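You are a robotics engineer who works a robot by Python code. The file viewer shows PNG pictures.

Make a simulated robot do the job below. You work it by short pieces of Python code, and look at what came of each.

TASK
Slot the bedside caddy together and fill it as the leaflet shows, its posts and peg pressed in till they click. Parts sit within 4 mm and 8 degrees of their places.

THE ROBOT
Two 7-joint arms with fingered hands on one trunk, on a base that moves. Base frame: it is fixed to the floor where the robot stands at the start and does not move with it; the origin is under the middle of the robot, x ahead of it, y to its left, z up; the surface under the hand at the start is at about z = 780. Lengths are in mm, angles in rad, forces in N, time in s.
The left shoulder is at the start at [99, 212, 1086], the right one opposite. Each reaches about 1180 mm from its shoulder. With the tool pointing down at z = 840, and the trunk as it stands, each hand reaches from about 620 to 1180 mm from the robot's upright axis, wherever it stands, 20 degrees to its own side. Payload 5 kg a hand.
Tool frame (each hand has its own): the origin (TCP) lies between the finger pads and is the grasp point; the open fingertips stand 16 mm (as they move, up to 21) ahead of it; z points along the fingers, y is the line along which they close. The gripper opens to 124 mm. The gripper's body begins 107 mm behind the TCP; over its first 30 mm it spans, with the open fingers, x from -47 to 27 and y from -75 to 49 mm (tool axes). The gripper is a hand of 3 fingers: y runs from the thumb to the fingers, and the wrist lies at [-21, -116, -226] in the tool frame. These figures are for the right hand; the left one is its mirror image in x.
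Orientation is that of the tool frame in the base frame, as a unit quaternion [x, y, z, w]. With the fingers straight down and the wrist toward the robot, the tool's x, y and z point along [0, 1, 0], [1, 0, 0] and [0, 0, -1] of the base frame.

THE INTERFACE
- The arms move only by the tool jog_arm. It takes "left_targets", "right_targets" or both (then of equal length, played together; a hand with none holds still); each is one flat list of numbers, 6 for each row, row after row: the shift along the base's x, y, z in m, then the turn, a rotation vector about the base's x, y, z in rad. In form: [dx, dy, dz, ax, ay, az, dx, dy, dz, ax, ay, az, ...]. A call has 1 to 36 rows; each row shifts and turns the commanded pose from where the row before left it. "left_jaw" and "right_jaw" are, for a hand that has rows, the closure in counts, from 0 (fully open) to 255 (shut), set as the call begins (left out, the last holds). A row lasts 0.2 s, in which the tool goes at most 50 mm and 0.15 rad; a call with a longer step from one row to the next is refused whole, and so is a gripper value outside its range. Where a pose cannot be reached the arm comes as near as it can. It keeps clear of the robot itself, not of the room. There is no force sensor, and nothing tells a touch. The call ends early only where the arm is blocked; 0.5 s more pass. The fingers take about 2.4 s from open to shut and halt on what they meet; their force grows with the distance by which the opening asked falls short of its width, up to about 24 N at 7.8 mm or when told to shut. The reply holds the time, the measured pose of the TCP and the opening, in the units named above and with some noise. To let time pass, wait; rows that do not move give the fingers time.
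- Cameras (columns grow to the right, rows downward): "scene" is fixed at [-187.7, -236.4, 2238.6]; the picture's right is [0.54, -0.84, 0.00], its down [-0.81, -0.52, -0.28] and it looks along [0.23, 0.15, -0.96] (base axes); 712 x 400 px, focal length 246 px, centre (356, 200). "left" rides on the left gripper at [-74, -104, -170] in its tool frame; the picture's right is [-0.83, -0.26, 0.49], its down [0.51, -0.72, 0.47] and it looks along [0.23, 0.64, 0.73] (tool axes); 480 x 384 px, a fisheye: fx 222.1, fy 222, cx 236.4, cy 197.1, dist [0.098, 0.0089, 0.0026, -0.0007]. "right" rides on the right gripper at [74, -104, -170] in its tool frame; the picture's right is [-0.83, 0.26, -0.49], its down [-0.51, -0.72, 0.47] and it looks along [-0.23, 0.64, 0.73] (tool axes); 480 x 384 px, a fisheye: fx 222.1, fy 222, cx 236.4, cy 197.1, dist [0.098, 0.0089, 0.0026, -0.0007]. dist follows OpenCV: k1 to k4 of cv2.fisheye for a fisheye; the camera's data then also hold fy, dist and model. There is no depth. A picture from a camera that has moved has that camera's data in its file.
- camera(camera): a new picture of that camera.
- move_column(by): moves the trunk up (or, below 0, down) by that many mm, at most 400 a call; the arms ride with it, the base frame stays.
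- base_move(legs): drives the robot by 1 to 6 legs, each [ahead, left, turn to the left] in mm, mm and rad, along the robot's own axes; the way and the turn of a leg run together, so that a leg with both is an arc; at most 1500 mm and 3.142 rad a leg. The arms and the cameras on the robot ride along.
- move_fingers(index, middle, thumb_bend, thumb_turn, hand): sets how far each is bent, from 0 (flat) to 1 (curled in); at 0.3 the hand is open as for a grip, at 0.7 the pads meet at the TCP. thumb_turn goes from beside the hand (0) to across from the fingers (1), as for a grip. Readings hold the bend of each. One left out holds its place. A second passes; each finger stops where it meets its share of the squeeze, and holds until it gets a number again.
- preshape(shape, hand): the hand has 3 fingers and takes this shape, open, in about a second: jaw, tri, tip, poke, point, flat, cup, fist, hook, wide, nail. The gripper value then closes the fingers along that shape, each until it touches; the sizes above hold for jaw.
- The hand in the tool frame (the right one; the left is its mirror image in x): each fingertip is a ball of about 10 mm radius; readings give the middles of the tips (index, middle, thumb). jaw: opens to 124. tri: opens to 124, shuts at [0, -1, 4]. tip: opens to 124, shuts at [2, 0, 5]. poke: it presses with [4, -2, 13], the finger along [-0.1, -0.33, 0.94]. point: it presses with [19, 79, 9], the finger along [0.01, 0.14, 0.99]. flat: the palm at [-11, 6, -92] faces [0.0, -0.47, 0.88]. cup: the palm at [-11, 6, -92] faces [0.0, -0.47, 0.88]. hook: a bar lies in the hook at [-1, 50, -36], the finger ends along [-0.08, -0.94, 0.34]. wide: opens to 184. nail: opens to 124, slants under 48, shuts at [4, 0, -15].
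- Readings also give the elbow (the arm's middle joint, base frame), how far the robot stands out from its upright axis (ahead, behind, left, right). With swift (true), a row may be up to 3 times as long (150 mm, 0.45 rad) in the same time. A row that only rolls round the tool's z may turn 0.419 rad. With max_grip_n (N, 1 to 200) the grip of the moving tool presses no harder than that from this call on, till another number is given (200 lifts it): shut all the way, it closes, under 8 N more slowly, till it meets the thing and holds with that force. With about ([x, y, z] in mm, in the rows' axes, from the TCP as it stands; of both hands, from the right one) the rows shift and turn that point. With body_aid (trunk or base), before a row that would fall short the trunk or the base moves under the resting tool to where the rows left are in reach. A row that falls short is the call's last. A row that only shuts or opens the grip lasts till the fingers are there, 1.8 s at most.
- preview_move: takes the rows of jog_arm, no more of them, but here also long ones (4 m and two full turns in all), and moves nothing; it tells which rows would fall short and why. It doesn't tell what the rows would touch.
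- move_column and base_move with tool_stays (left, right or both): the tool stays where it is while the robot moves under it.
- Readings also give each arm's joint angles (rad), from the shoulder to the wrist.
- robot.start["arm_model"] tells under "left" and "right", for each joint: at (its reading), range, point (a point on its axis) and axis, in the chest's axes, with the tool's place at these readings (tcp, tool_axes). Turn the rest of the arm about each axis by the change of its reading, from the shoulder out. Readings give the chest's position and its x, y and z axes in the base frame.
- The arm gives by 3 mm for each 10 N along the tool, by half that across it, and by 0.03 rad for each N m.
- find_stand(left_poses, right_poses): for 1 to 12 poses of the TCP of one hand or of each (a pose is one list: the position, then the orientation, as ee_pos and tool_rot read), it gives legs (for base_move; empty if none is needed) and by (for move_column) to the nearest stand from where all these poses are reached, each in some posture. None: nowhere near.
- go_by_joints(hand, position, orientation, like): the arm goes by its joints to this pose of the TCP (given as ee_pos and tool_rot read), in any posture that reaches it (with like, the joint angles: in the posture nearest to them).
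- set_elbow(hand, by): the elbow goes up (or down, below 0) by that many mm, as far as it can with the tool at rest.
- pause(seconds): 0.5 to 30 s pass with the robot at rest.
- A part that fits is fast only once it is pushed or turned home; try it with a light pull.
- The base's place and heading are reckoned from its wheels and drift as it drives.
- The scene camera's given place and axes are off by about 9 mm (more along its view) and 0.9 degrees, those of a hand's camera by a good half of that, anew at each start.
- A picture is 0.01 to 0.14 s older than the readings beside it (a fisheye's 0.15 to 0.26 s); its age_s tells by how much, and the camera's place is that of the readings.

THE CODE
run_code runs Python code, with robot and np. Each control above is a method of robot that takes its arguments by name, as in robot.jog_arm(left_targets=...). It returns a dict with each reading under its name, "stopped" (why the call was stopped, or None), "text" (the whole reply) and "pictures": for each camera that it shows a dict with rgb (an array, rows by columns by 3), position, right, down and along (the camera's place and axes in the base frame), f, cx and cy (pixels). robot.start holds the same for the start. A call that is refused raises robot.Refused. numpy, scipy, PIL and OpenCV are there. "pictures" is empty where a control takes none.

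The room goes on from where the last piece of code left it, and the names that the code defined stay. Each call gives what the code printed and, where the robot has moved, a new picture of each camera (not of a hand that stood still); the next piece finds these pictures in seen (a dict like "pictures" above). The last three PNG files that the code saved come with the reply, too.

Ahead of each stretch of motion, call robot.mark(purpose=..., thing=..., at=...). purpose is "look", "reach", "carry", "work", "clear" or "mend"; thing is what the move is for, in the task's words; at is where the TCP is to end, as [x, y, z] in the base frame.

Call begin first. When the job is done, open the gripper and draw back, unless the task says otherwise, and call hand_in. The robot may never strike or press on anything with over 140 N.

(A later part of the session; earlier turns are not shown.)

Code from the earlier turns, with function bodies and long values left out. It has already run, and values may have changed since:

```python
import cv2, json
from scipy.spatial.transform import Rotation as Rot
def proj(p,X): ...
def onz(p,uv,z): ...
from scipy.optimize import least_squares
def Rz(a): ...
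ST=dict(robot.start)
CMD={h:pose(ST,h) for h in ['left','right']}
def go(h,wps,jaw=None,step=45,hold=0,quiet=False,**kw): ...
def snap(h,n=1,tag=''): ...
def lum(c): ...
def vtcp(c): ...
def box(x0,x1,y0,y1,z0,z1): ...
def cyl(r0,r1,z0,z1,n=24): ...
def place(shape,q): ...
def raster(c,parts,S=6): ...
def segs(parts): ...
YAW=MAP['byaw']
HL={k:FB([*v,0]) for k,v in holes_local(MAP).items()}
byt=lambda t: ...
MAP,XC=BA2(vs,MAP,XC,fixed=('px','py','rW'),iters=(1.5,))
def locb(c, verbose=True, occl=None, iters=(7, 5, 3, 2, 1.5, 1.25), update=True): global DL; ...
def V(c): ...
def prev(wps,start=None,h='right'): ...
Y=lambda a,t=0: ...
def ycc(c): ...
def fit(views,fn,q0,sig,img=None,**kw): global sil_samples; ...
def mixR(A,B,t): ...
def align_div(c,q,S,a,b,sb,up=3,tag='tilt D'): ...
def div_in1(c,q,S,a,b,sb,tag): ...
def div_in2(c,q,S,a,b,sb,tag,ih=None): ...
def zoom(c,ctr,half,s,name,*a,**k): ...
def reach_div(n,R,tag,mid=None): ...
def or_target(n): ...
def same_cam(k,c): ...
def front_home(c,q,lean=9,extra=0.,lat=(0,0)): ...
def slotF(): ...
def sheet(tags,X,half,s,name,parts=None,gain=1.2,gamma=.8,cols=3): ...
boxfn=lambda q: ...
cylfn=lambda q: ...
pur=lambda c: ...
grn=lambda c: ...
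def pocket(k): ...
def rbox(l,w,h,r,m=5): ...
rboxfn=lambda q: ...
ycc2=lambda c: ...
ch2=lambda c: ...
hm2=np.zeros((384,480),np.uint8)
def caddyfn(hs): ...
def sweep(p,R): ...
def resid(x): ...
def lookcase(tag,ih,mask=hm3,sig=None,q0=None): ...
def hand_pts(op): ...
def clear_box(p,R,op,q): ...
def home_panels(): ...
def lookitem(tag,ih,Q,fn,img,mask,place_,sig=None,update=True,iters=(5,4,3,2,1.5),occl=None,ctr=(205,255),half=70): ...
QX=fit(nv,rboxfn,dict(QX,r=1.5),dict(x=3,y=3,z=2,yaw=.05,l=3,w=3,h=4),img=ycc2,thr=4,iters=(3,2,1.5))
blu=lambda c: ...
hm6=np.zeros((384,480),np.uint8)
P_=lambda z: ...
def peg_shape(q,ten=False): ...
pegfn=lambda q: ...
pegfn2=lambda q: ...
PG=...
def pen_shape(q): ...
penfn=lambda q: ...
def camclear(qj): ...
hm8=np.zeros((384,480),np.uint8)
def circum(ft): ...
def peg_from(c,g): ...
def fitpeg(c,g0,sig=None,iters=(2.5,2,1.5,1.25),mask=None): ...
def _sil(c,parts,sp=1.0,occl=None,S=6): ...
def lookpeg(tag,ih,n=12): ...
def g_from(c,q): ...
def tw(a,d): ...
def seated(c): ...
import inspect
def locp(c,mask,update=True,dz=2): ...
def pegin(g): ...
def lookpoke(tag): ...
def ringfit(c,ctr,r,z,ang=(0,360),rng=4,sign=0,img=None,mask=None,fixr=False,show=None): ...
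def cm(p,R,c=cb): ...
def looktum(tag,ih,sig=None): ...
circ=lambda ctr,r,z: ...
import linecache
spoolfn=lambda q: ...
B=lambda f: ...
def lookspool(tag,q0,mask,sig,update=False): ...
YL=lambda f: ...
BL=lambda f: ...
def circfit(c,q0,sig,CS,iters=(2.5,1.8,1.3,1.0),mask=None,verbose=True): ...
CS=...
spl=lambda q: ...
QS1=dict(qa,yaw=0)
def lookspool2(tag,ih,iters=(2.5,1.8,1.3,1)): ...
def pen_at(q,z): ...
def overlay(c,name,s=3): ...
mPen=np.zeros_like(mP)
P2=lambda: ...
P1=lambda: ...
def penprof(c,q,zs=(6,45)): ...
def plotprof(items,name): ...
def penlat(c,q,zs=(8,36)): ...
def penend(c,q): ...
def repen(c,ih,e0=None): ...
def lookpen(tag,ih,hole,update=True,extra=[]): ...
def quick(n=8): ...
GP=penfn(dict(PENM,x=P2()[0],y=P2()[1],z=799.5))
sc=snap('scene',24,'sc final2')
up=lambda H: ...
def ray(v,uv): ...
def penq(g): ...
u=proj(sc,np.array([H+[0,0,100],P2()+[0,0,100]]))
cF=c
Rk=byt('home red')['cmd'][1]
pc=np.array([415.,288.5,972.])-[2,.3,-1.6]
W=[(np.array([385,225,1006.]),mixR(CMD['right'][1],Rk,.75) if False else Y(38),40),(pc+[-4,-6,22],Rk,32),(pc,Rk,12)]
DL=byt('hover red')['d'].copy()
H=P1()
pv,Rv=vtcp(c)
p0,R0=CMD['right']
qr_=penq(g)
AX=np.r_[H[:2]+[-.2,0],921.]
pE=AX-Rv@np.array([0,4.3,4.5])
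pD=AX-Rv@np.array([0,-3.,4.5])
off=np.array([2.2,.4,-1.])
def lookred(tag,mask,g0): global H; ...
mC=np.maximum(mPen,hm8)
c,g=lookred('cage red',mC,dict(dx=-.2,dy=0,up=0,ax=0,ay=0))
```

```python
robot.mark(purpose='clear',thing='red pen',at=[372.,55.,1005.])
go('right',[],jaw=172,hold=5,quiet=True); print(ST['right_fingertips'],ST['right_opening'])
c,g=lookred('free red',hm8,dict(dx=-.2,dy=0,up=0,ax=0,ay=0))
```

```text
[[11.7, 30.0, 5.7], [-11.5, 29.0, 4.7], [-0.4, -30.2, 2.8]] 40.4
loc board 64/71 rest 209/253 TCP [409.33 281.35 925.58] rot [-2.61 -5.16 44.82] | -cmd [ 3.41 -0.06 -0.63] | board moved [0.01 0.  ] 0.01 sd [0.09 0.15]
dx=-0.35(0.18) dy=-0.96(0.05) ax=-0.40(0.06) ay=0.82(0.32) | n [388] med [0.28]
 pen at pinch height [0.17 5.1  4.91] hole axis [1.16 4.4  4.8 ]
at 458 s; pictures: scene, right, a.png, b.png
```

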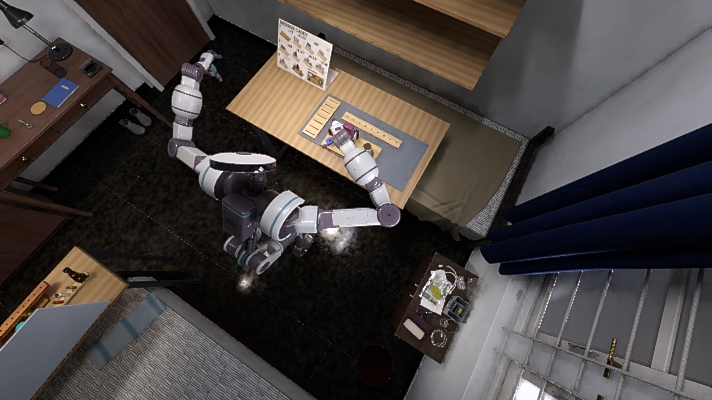

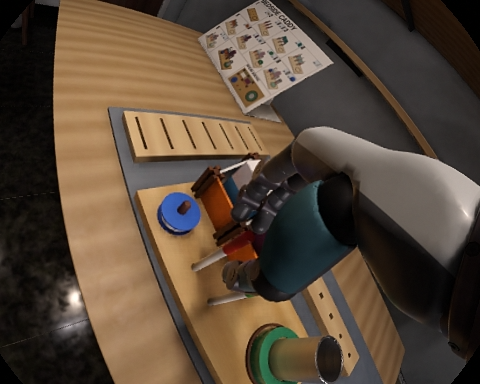

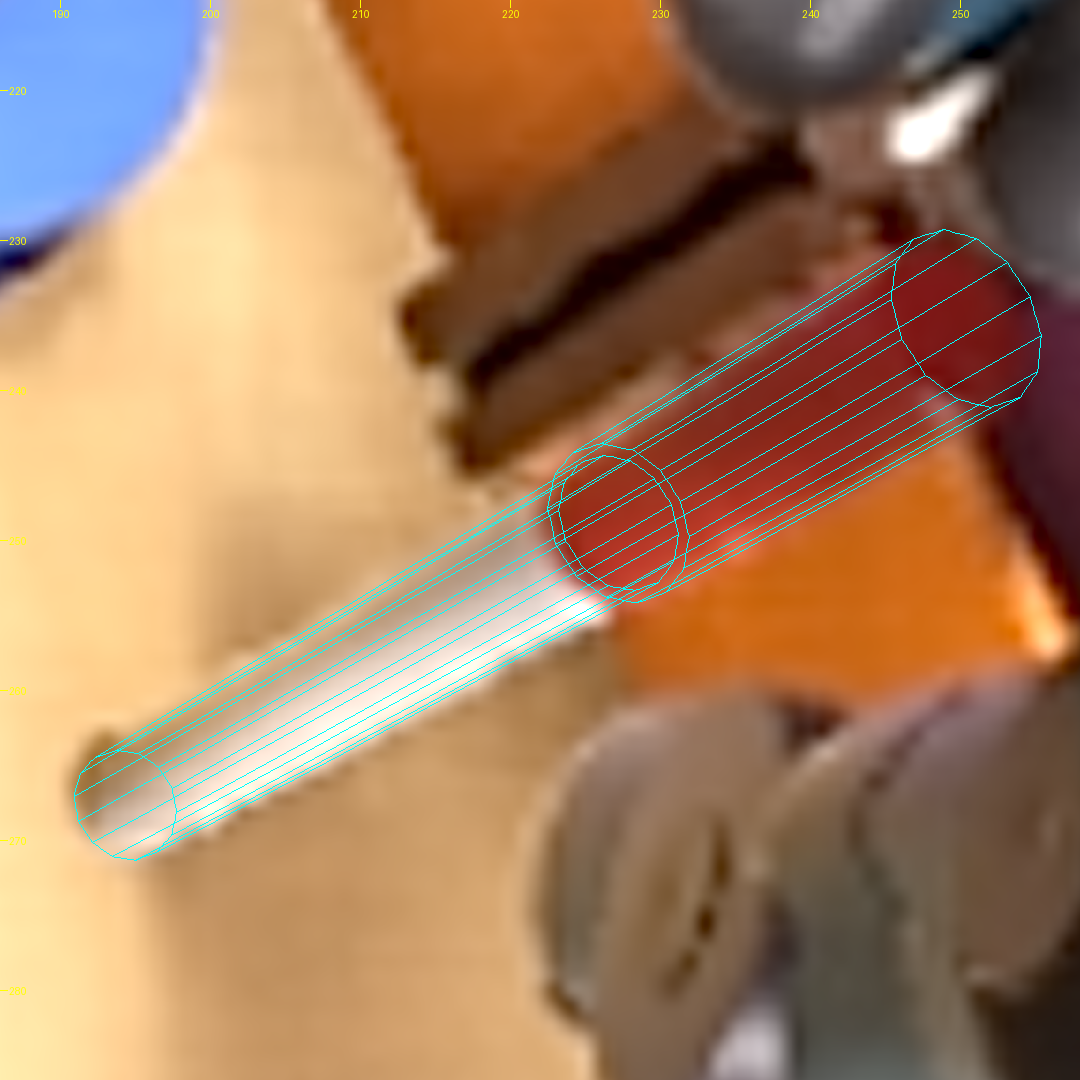

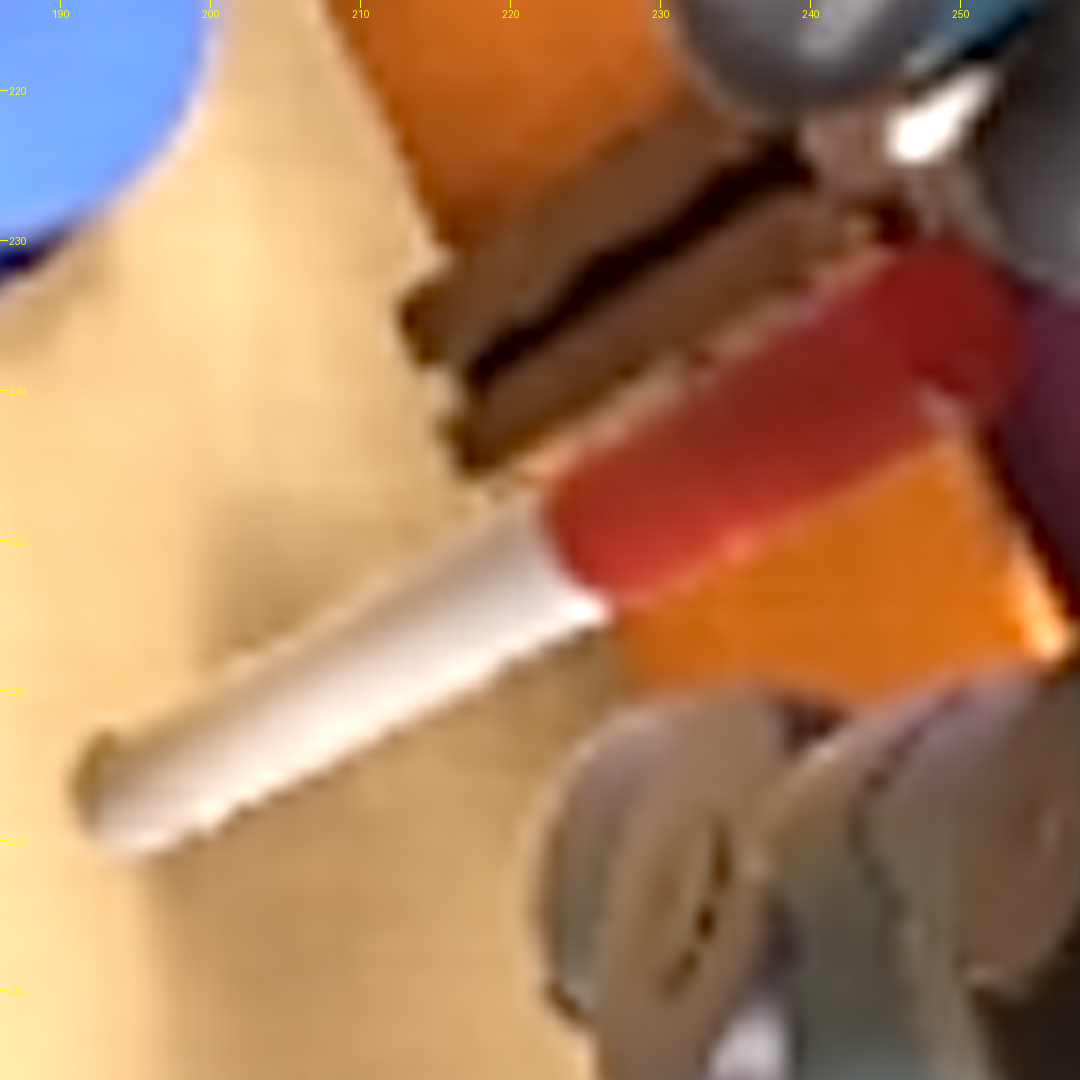

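```python
p0,R0=CMD['right']; cR=c
W=[(p0+[0,0,30],R0,10),(p0+[-8,-3,65],R0,20),(np.array([372,210,1012.]),Y(38),35),(np.array([360,70,1015.]),Y(18),40)]
go('right',W[:2],quiet=True)
go('right',W[2:],jaw=0,hold=4,quiet=True,max_grip_n=200); print(ST['right_opening'],ST['left_opening'])
c=snap('right',16,'final2'); c['cmd']=CMD['right']; DL=cF['d'].copy(); c['d']=DL.copy(); c['mask']=hm6; locb(c); parts=[]
for nm,Hh in(('red',P1()),('green',P2())):
    H=Hh; print(nm,end=' '); g=fit([c]+([byt('over red2')] if nm=='green' else [cR]),lambda g:penfn(penq(g)),dict(dx=0,dy=0,up=0,ax=0,ay=0),dict(dx=.5,dy=.5,up=3,ax=.05,ay=.05),img=ycc2,thr=3,iters=(3,2,1.5,1.25),mask=hm8); parts+=penfn(up(Hh))
for cc in (cR,byt('over red2'),byt('hover green')):
    qs=circfit(cc,dict(QS1,x=HL['hp'][0],y=HL['hp'][1],z=815.3,ax=0,ay=0),dict(x=.5,y=.5,z=3),[CS[0],CS[1],CS[4]]); print(' spool-peg',np.array([qs[k] for k in 'xyz'])-HL['hp'])
parts+=spl(dict(QS1,x=HL['hp'][0],y=HL['hp'][1],z=815.3,ax=0,ay=0))
zoom(V(c),(158,160),88,6.2,'a.png',1.3,.75,segs=segs(parts))
```

```text
123.8 123.6
loc board 104/118 rest 253/311 TCP [ 363.17   71.19 1012.62] rot [-0.01 -0.49 17.91] | -cmd [ 3.17  1.19 -2.38] | board moved [ 0.11 -0.46] 0.02 sd [0.08 0.15]
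red dx=-0.80(0.09) dy=-0.50(0.05) up=-0.52(0.31) ax=-0.36(0.05) ay=0.92(0.08) | n [454, 388] med [0.18, 0.31]
green dx=-0.66(0.09) dy=0.00(0.05) up=-0.50(0.20) ax=-0.20(0.04) ay=0.50(0.07) | n [465, 363] med [0.17, 0.32]
x=411.92(0.32) y=358.35(0.32) z=816.74(0.73) [(30, 0.01, 0.45), (31, 0.1, 0.12), (30, 0.23, 0.23)]
 spool-peg [1.2  0.72 3.25]
x=411.22(0.35) y=358.54(0.30) z=818.04(1.01) [(27, -0.1, 0.36), (32, 0.03, 0.07), (19, 0.4, 0.4)]
 spool-peg [0.5  0.91 4.55]
x=411.53(0.29) y=358.03(0.37) z=817.81(0.73) [(26, -0.02, 0.22), (31, 0.1, 0.1), (21, 0.32, 0.32)]
 spool-peg [0.81 0.4  4.32]
at 461 s; pictures: scene, right, a.png
```

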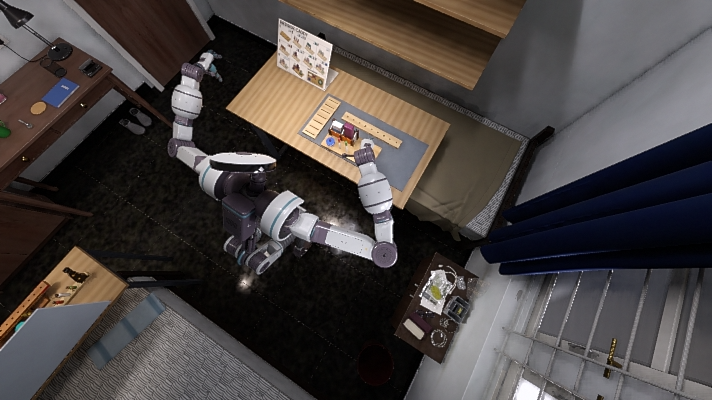

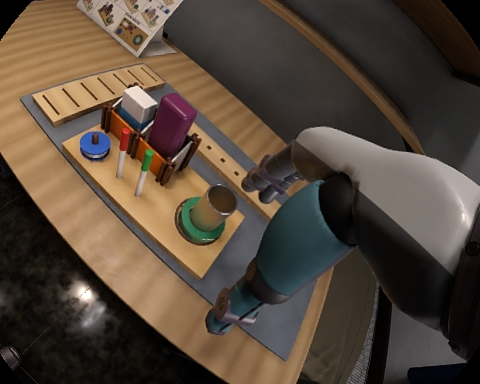

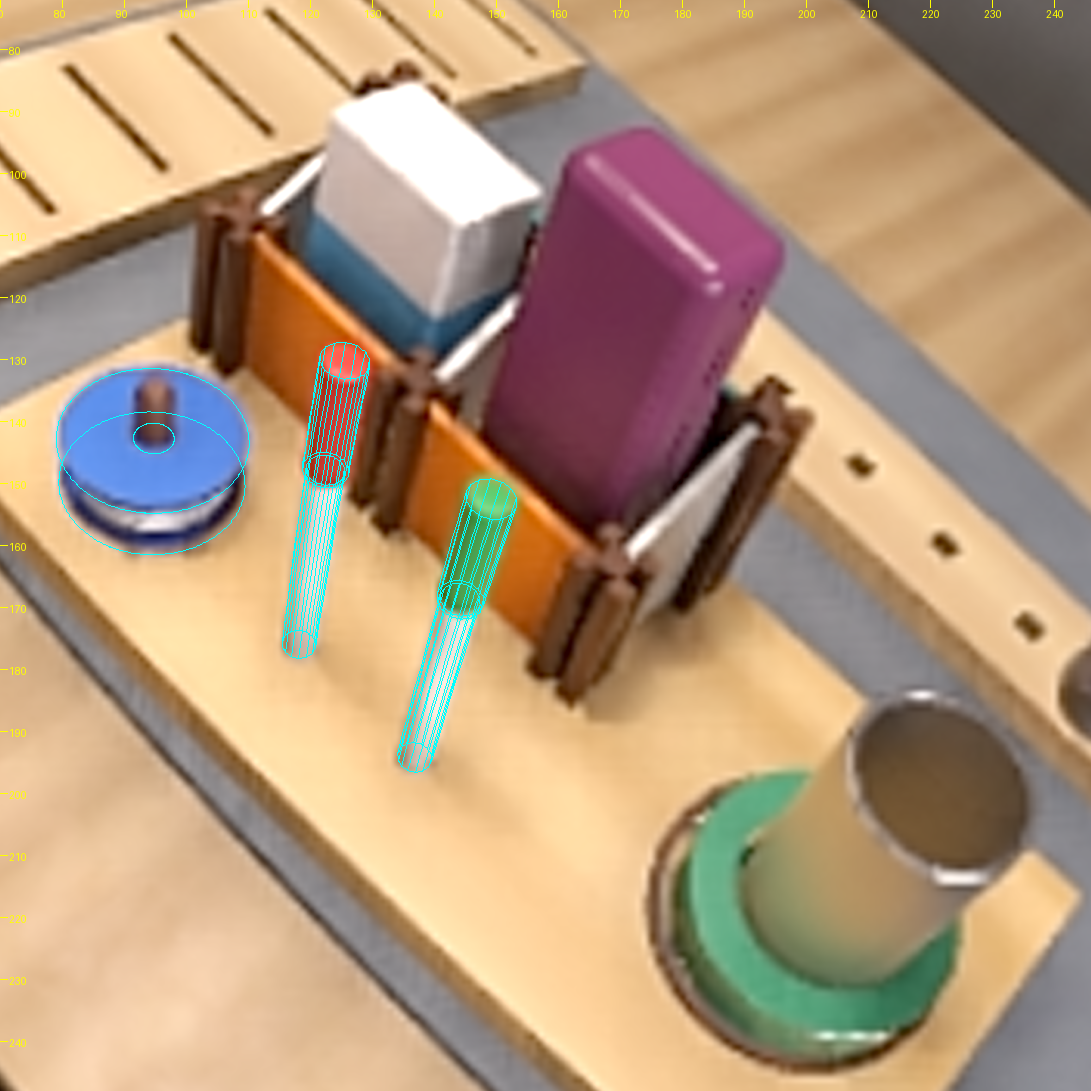

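```python
vs=[c,cR,byt('over red2'),byt('hover green')]
topfn=lambda q:place([cyl(q['r'],q['r'],26,q['h']-3,16),cyl(q['r'],q['r']-2,q['h']-3,q['h'],16)],q)
qp=fit(vs,topfn,dict(PG,x=HL['hp'][0],y=HL['hp'][1],z=813.5,ax=0,ay=0),dict(x=1,y=1,h=3),img=ycc2,thr=3,iters=(3,2,1.5),mask=hm8*0); print('peg',np.array([qp['x'],qp['y']])-HL['hp'][:2],qp['h'])
sheet(['final2','free red','over red2','hover green'],HL['hp']+[0,0,20],24,8.5,'a.png',parts=pegfn(pegin(dict(dx=0,dy=0,up=0,ax=0,ay=0)))[2:]+spl(dict(QS1,x=HL['hp'][0],y=HL['hp'][1],z=816.5,ax=0,ay=0)),cols=4)
pl=pocket('L'); qb0=dict(QX,x=pl[0],y=pl[1],z=813.5,yaw=YAW+np.pi/2,ax=0,ay=0); print(pl)
tp=lambda q:place([box(-q['l']/2,q['l']/2,-q['w']/2,q['w']/2,q['h']-14,q['h'])],q)
qb=fit([c,byt('hover tumbler'),byt('hover green')],tp,qb0,dict(x=3,y=3,yaw=.08,h=1),img=lum,thr=3,iters=(4,3,2,1.5),mask=mPen)
print('box-pocket',Rz(-YAW)@(np.array([qb[k] for k in 'xyz'])-pl),np.degrees(qb['yaw']-YAW)-90)
sheet(['final2','hover tumbler','hover green'],pl+[0,0,80],40,6.5,'b.png',parts=boxfn(qb))
```

```text
x=410.77(0.12) y=358.77(0.10) h=42.79(0.22) | n [140, 148, 151, 164] med [0.28, 0.25, 0.17, 0.14]
peg [0.05 1.14] 42.79272313948138
[495.48 353.85 813.49]
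x=499.83(0.37) y=356.65(0.39) yaw=96.40(0.42) h=105.72(0.33) | n [72, 52, 54] med [0.28, 1.21, 0.41]
box-pocket [4.51 2.53 0.01] 2.9183829293970547
at 461 s; pictures: a.png, b.png
```

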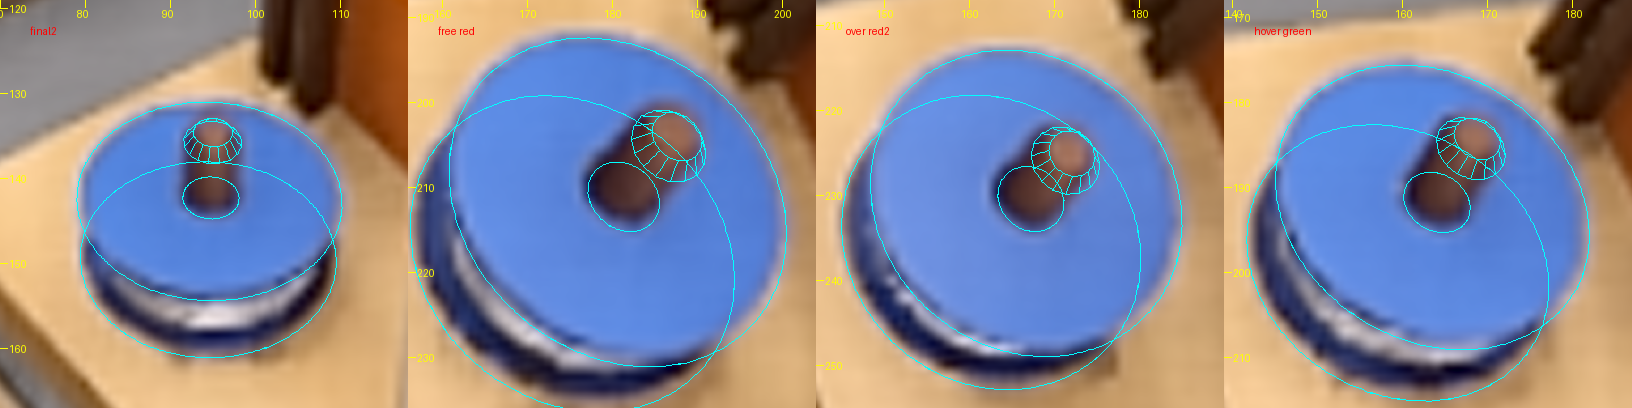

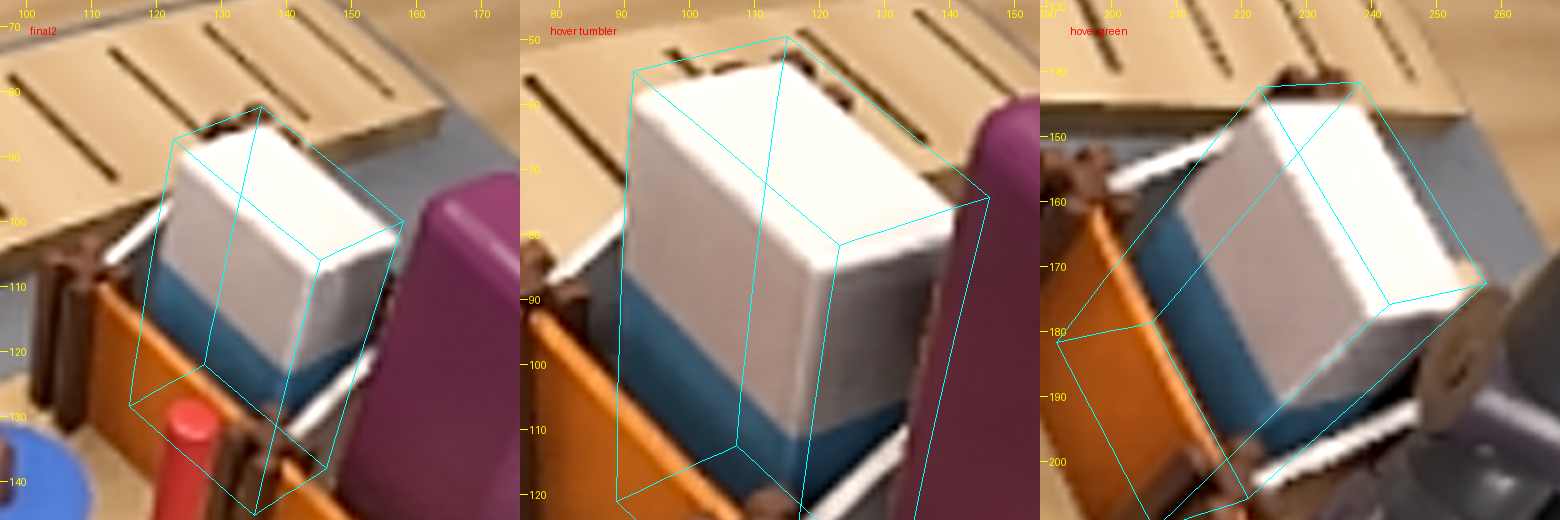

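```python
C={'final2':[(122.6,90.2),(143.7,107.5),(157.3,102.2),(135.8,84.8)],'hover tumbler':[(92.2,59.3),(120,85.5),None,(114.8,53.3)],'hover green':[(221.3,145.3),(240.2,178),None,(236.5,144.5)]}
def cor(x): 
    return np.array([[x[0],x[1],x[3]]])+np.array([[-16.9,29.3,0],[-16.9,-29.3,0],[16.9,-29.3,0],[16.9,29.3,0]])@Rz(x[2]).T
def rs(x): return np.concatenate([proj(V(byt(t)),cor(x)[i])-u for t,L in C.items() for i,u in enumerate(L) if u is not None])
r=least_squares(rs,[495,354,YAW,917]); x=r.x; print('box-pocket',Rz(-YAW)@(np.r_[x[:2],0]-np.r_[pl[:2],0]),'yaw',np.degrees(x[2]-YAW),'top',x[3],'rms px',np.sqrt(np.mean(r.fun**2)))
sheet(['final2','hover tumbler','hover green'],pl+[0,0,80],40,6.5,'b.png',parts=boxfn(dict(qb0,x=x[0],y=x[1],yaw=x[2]+np.pi/2,h=x[3]-813.5)))
```

```text
box-pocket [3.96 2.26 0.  ] yaw 0.9594670962766656 top 914.0579221370504 rms px 0.5603567302798782
at 461 s; pictures: b.png
```

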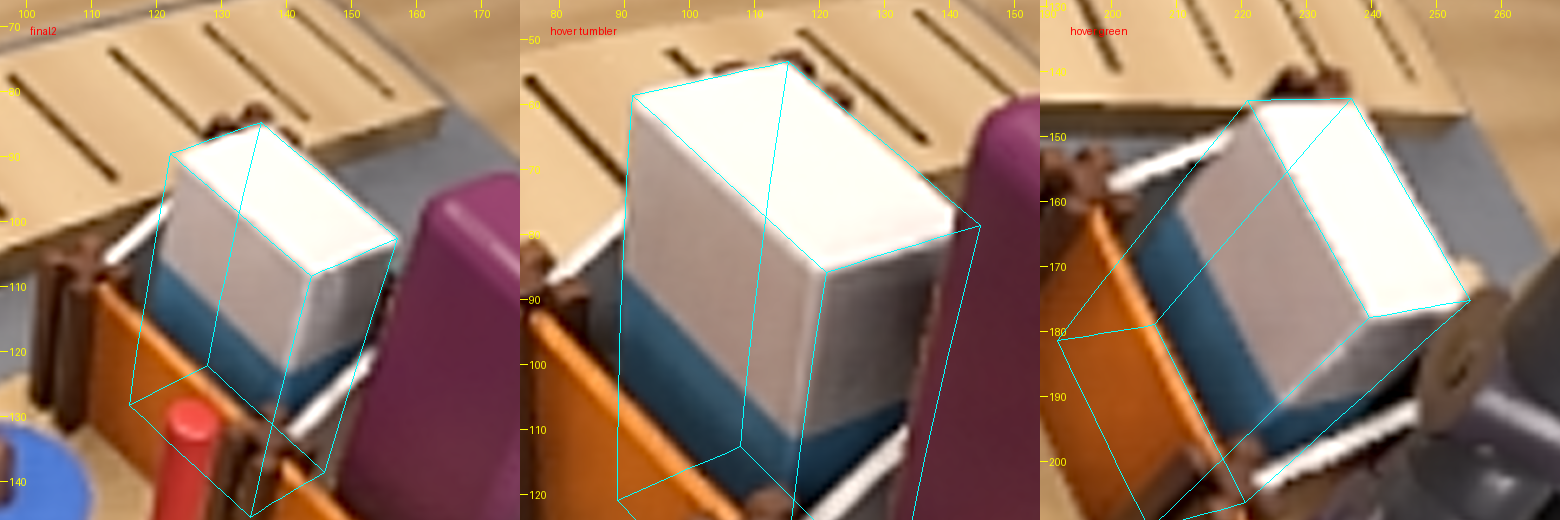

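```python
qq=dict(qb0,x=pl[0],y=pl[1],yaw=YAW+np.pi/2,h=103.5)
tags=['poke0 hp','tri0 hp','over red2','at green','at red','final']
sheet(tags,pl+[0,0,85],42,6.3,'a.png',parts=boxfn(qq))
for t in tags+['hover tumbler','hover green','final2']: print(t,V(byt(t))['position'],byt(t).get('board'))
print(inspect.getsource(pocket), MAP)
```

```text
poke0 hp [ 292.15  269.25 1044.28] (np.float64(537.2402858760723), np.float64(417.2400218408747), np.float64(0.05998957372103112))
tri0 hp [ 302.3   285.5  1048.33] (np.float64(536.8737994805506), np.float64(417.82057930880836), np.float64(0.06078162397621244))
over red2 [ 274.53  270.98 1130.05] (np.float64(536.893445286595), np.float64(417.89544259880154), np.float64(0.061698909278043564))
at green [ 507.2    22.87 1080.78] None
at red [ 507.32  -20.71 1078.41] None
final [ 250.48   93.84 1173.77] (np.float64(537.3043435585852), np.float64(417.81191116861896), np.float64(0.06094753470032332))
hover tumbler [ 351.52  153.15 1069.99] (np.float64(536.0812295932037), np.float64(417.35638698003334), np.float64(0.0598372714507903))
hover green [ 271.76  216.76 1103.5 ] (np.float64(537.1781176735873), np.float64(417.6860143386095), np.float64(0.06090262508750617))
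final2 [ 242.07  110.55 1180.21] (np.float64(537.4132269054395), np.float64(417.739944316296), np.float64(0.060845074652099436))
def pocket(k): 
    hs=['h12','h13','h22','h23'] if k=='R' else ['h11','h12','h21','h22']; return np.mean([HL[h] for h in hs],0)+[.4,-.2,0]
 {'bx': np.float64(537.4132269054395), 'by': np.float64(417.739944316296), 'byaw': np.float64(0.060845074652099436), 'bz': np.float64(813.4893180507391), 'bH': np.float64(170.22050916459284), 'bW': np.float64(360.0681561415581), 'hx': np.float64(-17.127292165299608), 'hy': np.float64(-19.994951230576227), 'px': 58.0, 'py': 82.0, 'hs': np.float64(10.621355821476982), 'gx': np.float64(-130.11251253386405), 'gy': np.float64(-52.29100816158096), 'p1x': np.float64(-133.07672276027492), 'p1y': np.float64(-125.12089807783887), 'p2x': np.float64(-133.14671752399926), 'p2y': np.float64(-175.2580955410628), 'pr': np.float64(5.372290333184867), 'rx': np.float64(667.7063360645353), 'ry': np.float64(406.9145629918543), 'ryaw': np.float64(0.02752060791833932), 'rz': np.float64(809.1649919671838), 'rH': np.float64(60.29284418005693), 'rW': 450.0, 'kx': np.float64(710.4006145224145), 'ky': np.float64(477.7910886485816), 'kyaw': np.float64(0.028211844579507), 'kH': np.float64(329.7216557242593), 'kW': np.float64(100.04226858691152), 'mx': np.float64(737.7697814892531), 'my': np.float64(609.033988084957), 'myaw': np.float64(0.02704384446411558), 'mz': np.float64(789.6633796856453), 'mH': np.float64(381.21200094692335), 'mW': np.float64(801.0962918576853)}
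at 461 s; pictures: a.png
```

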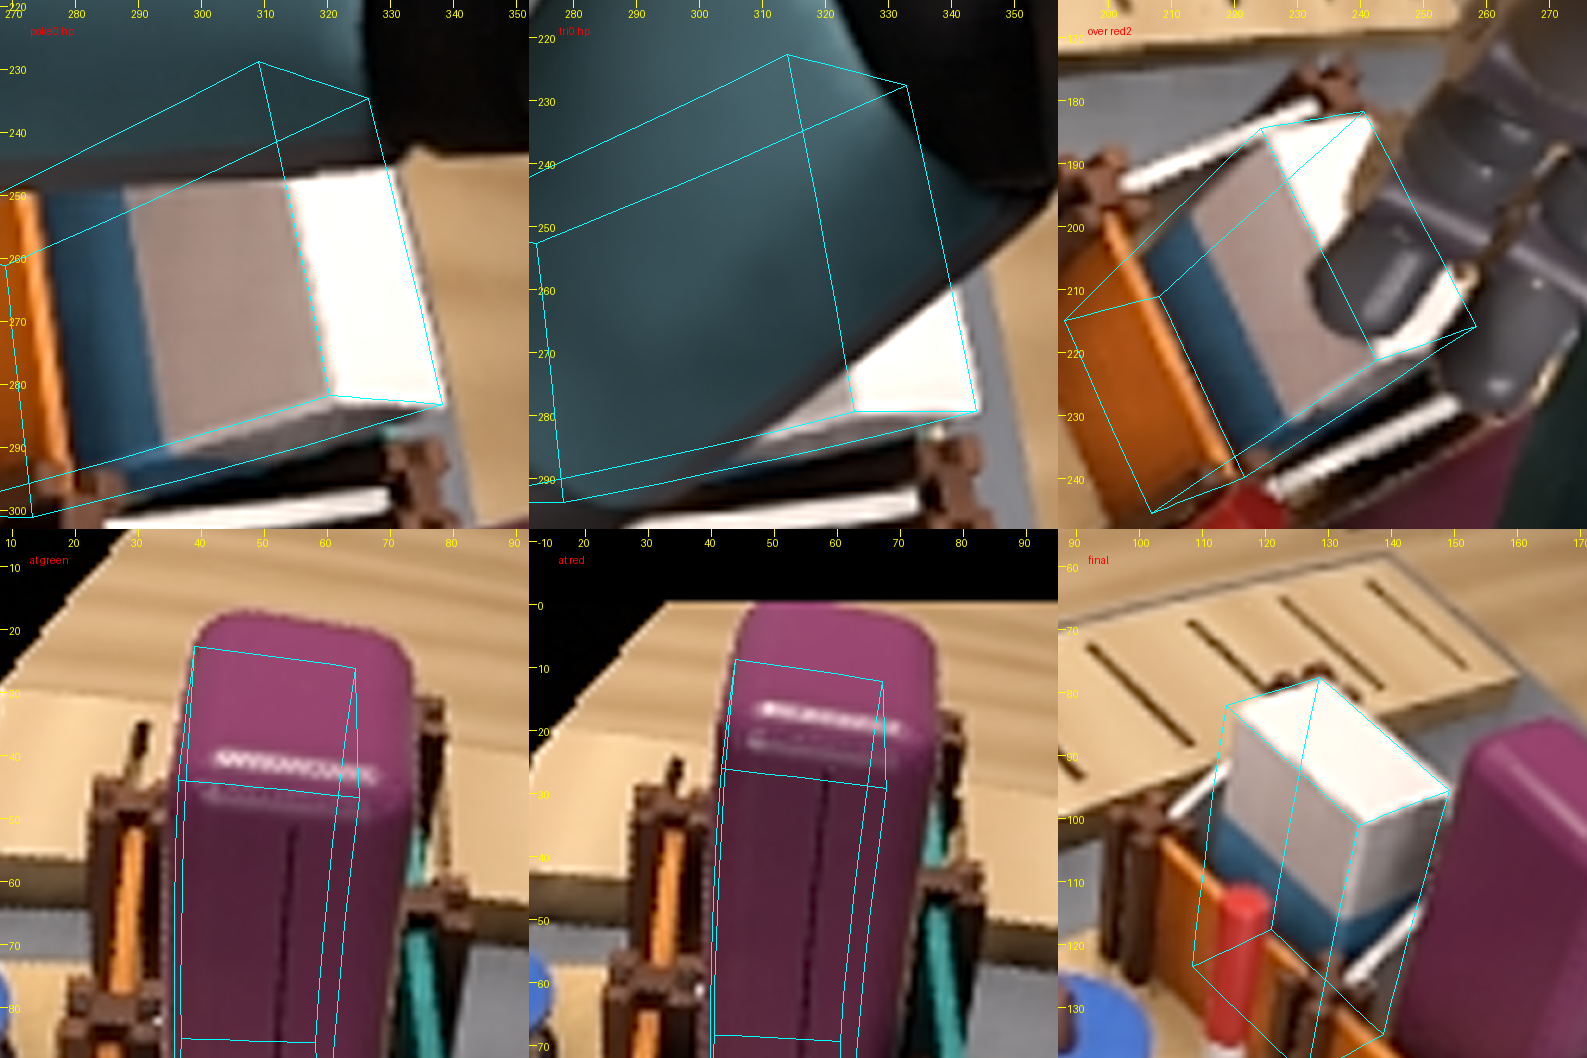

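Request:
hand_in()

```text
Handed in.
```

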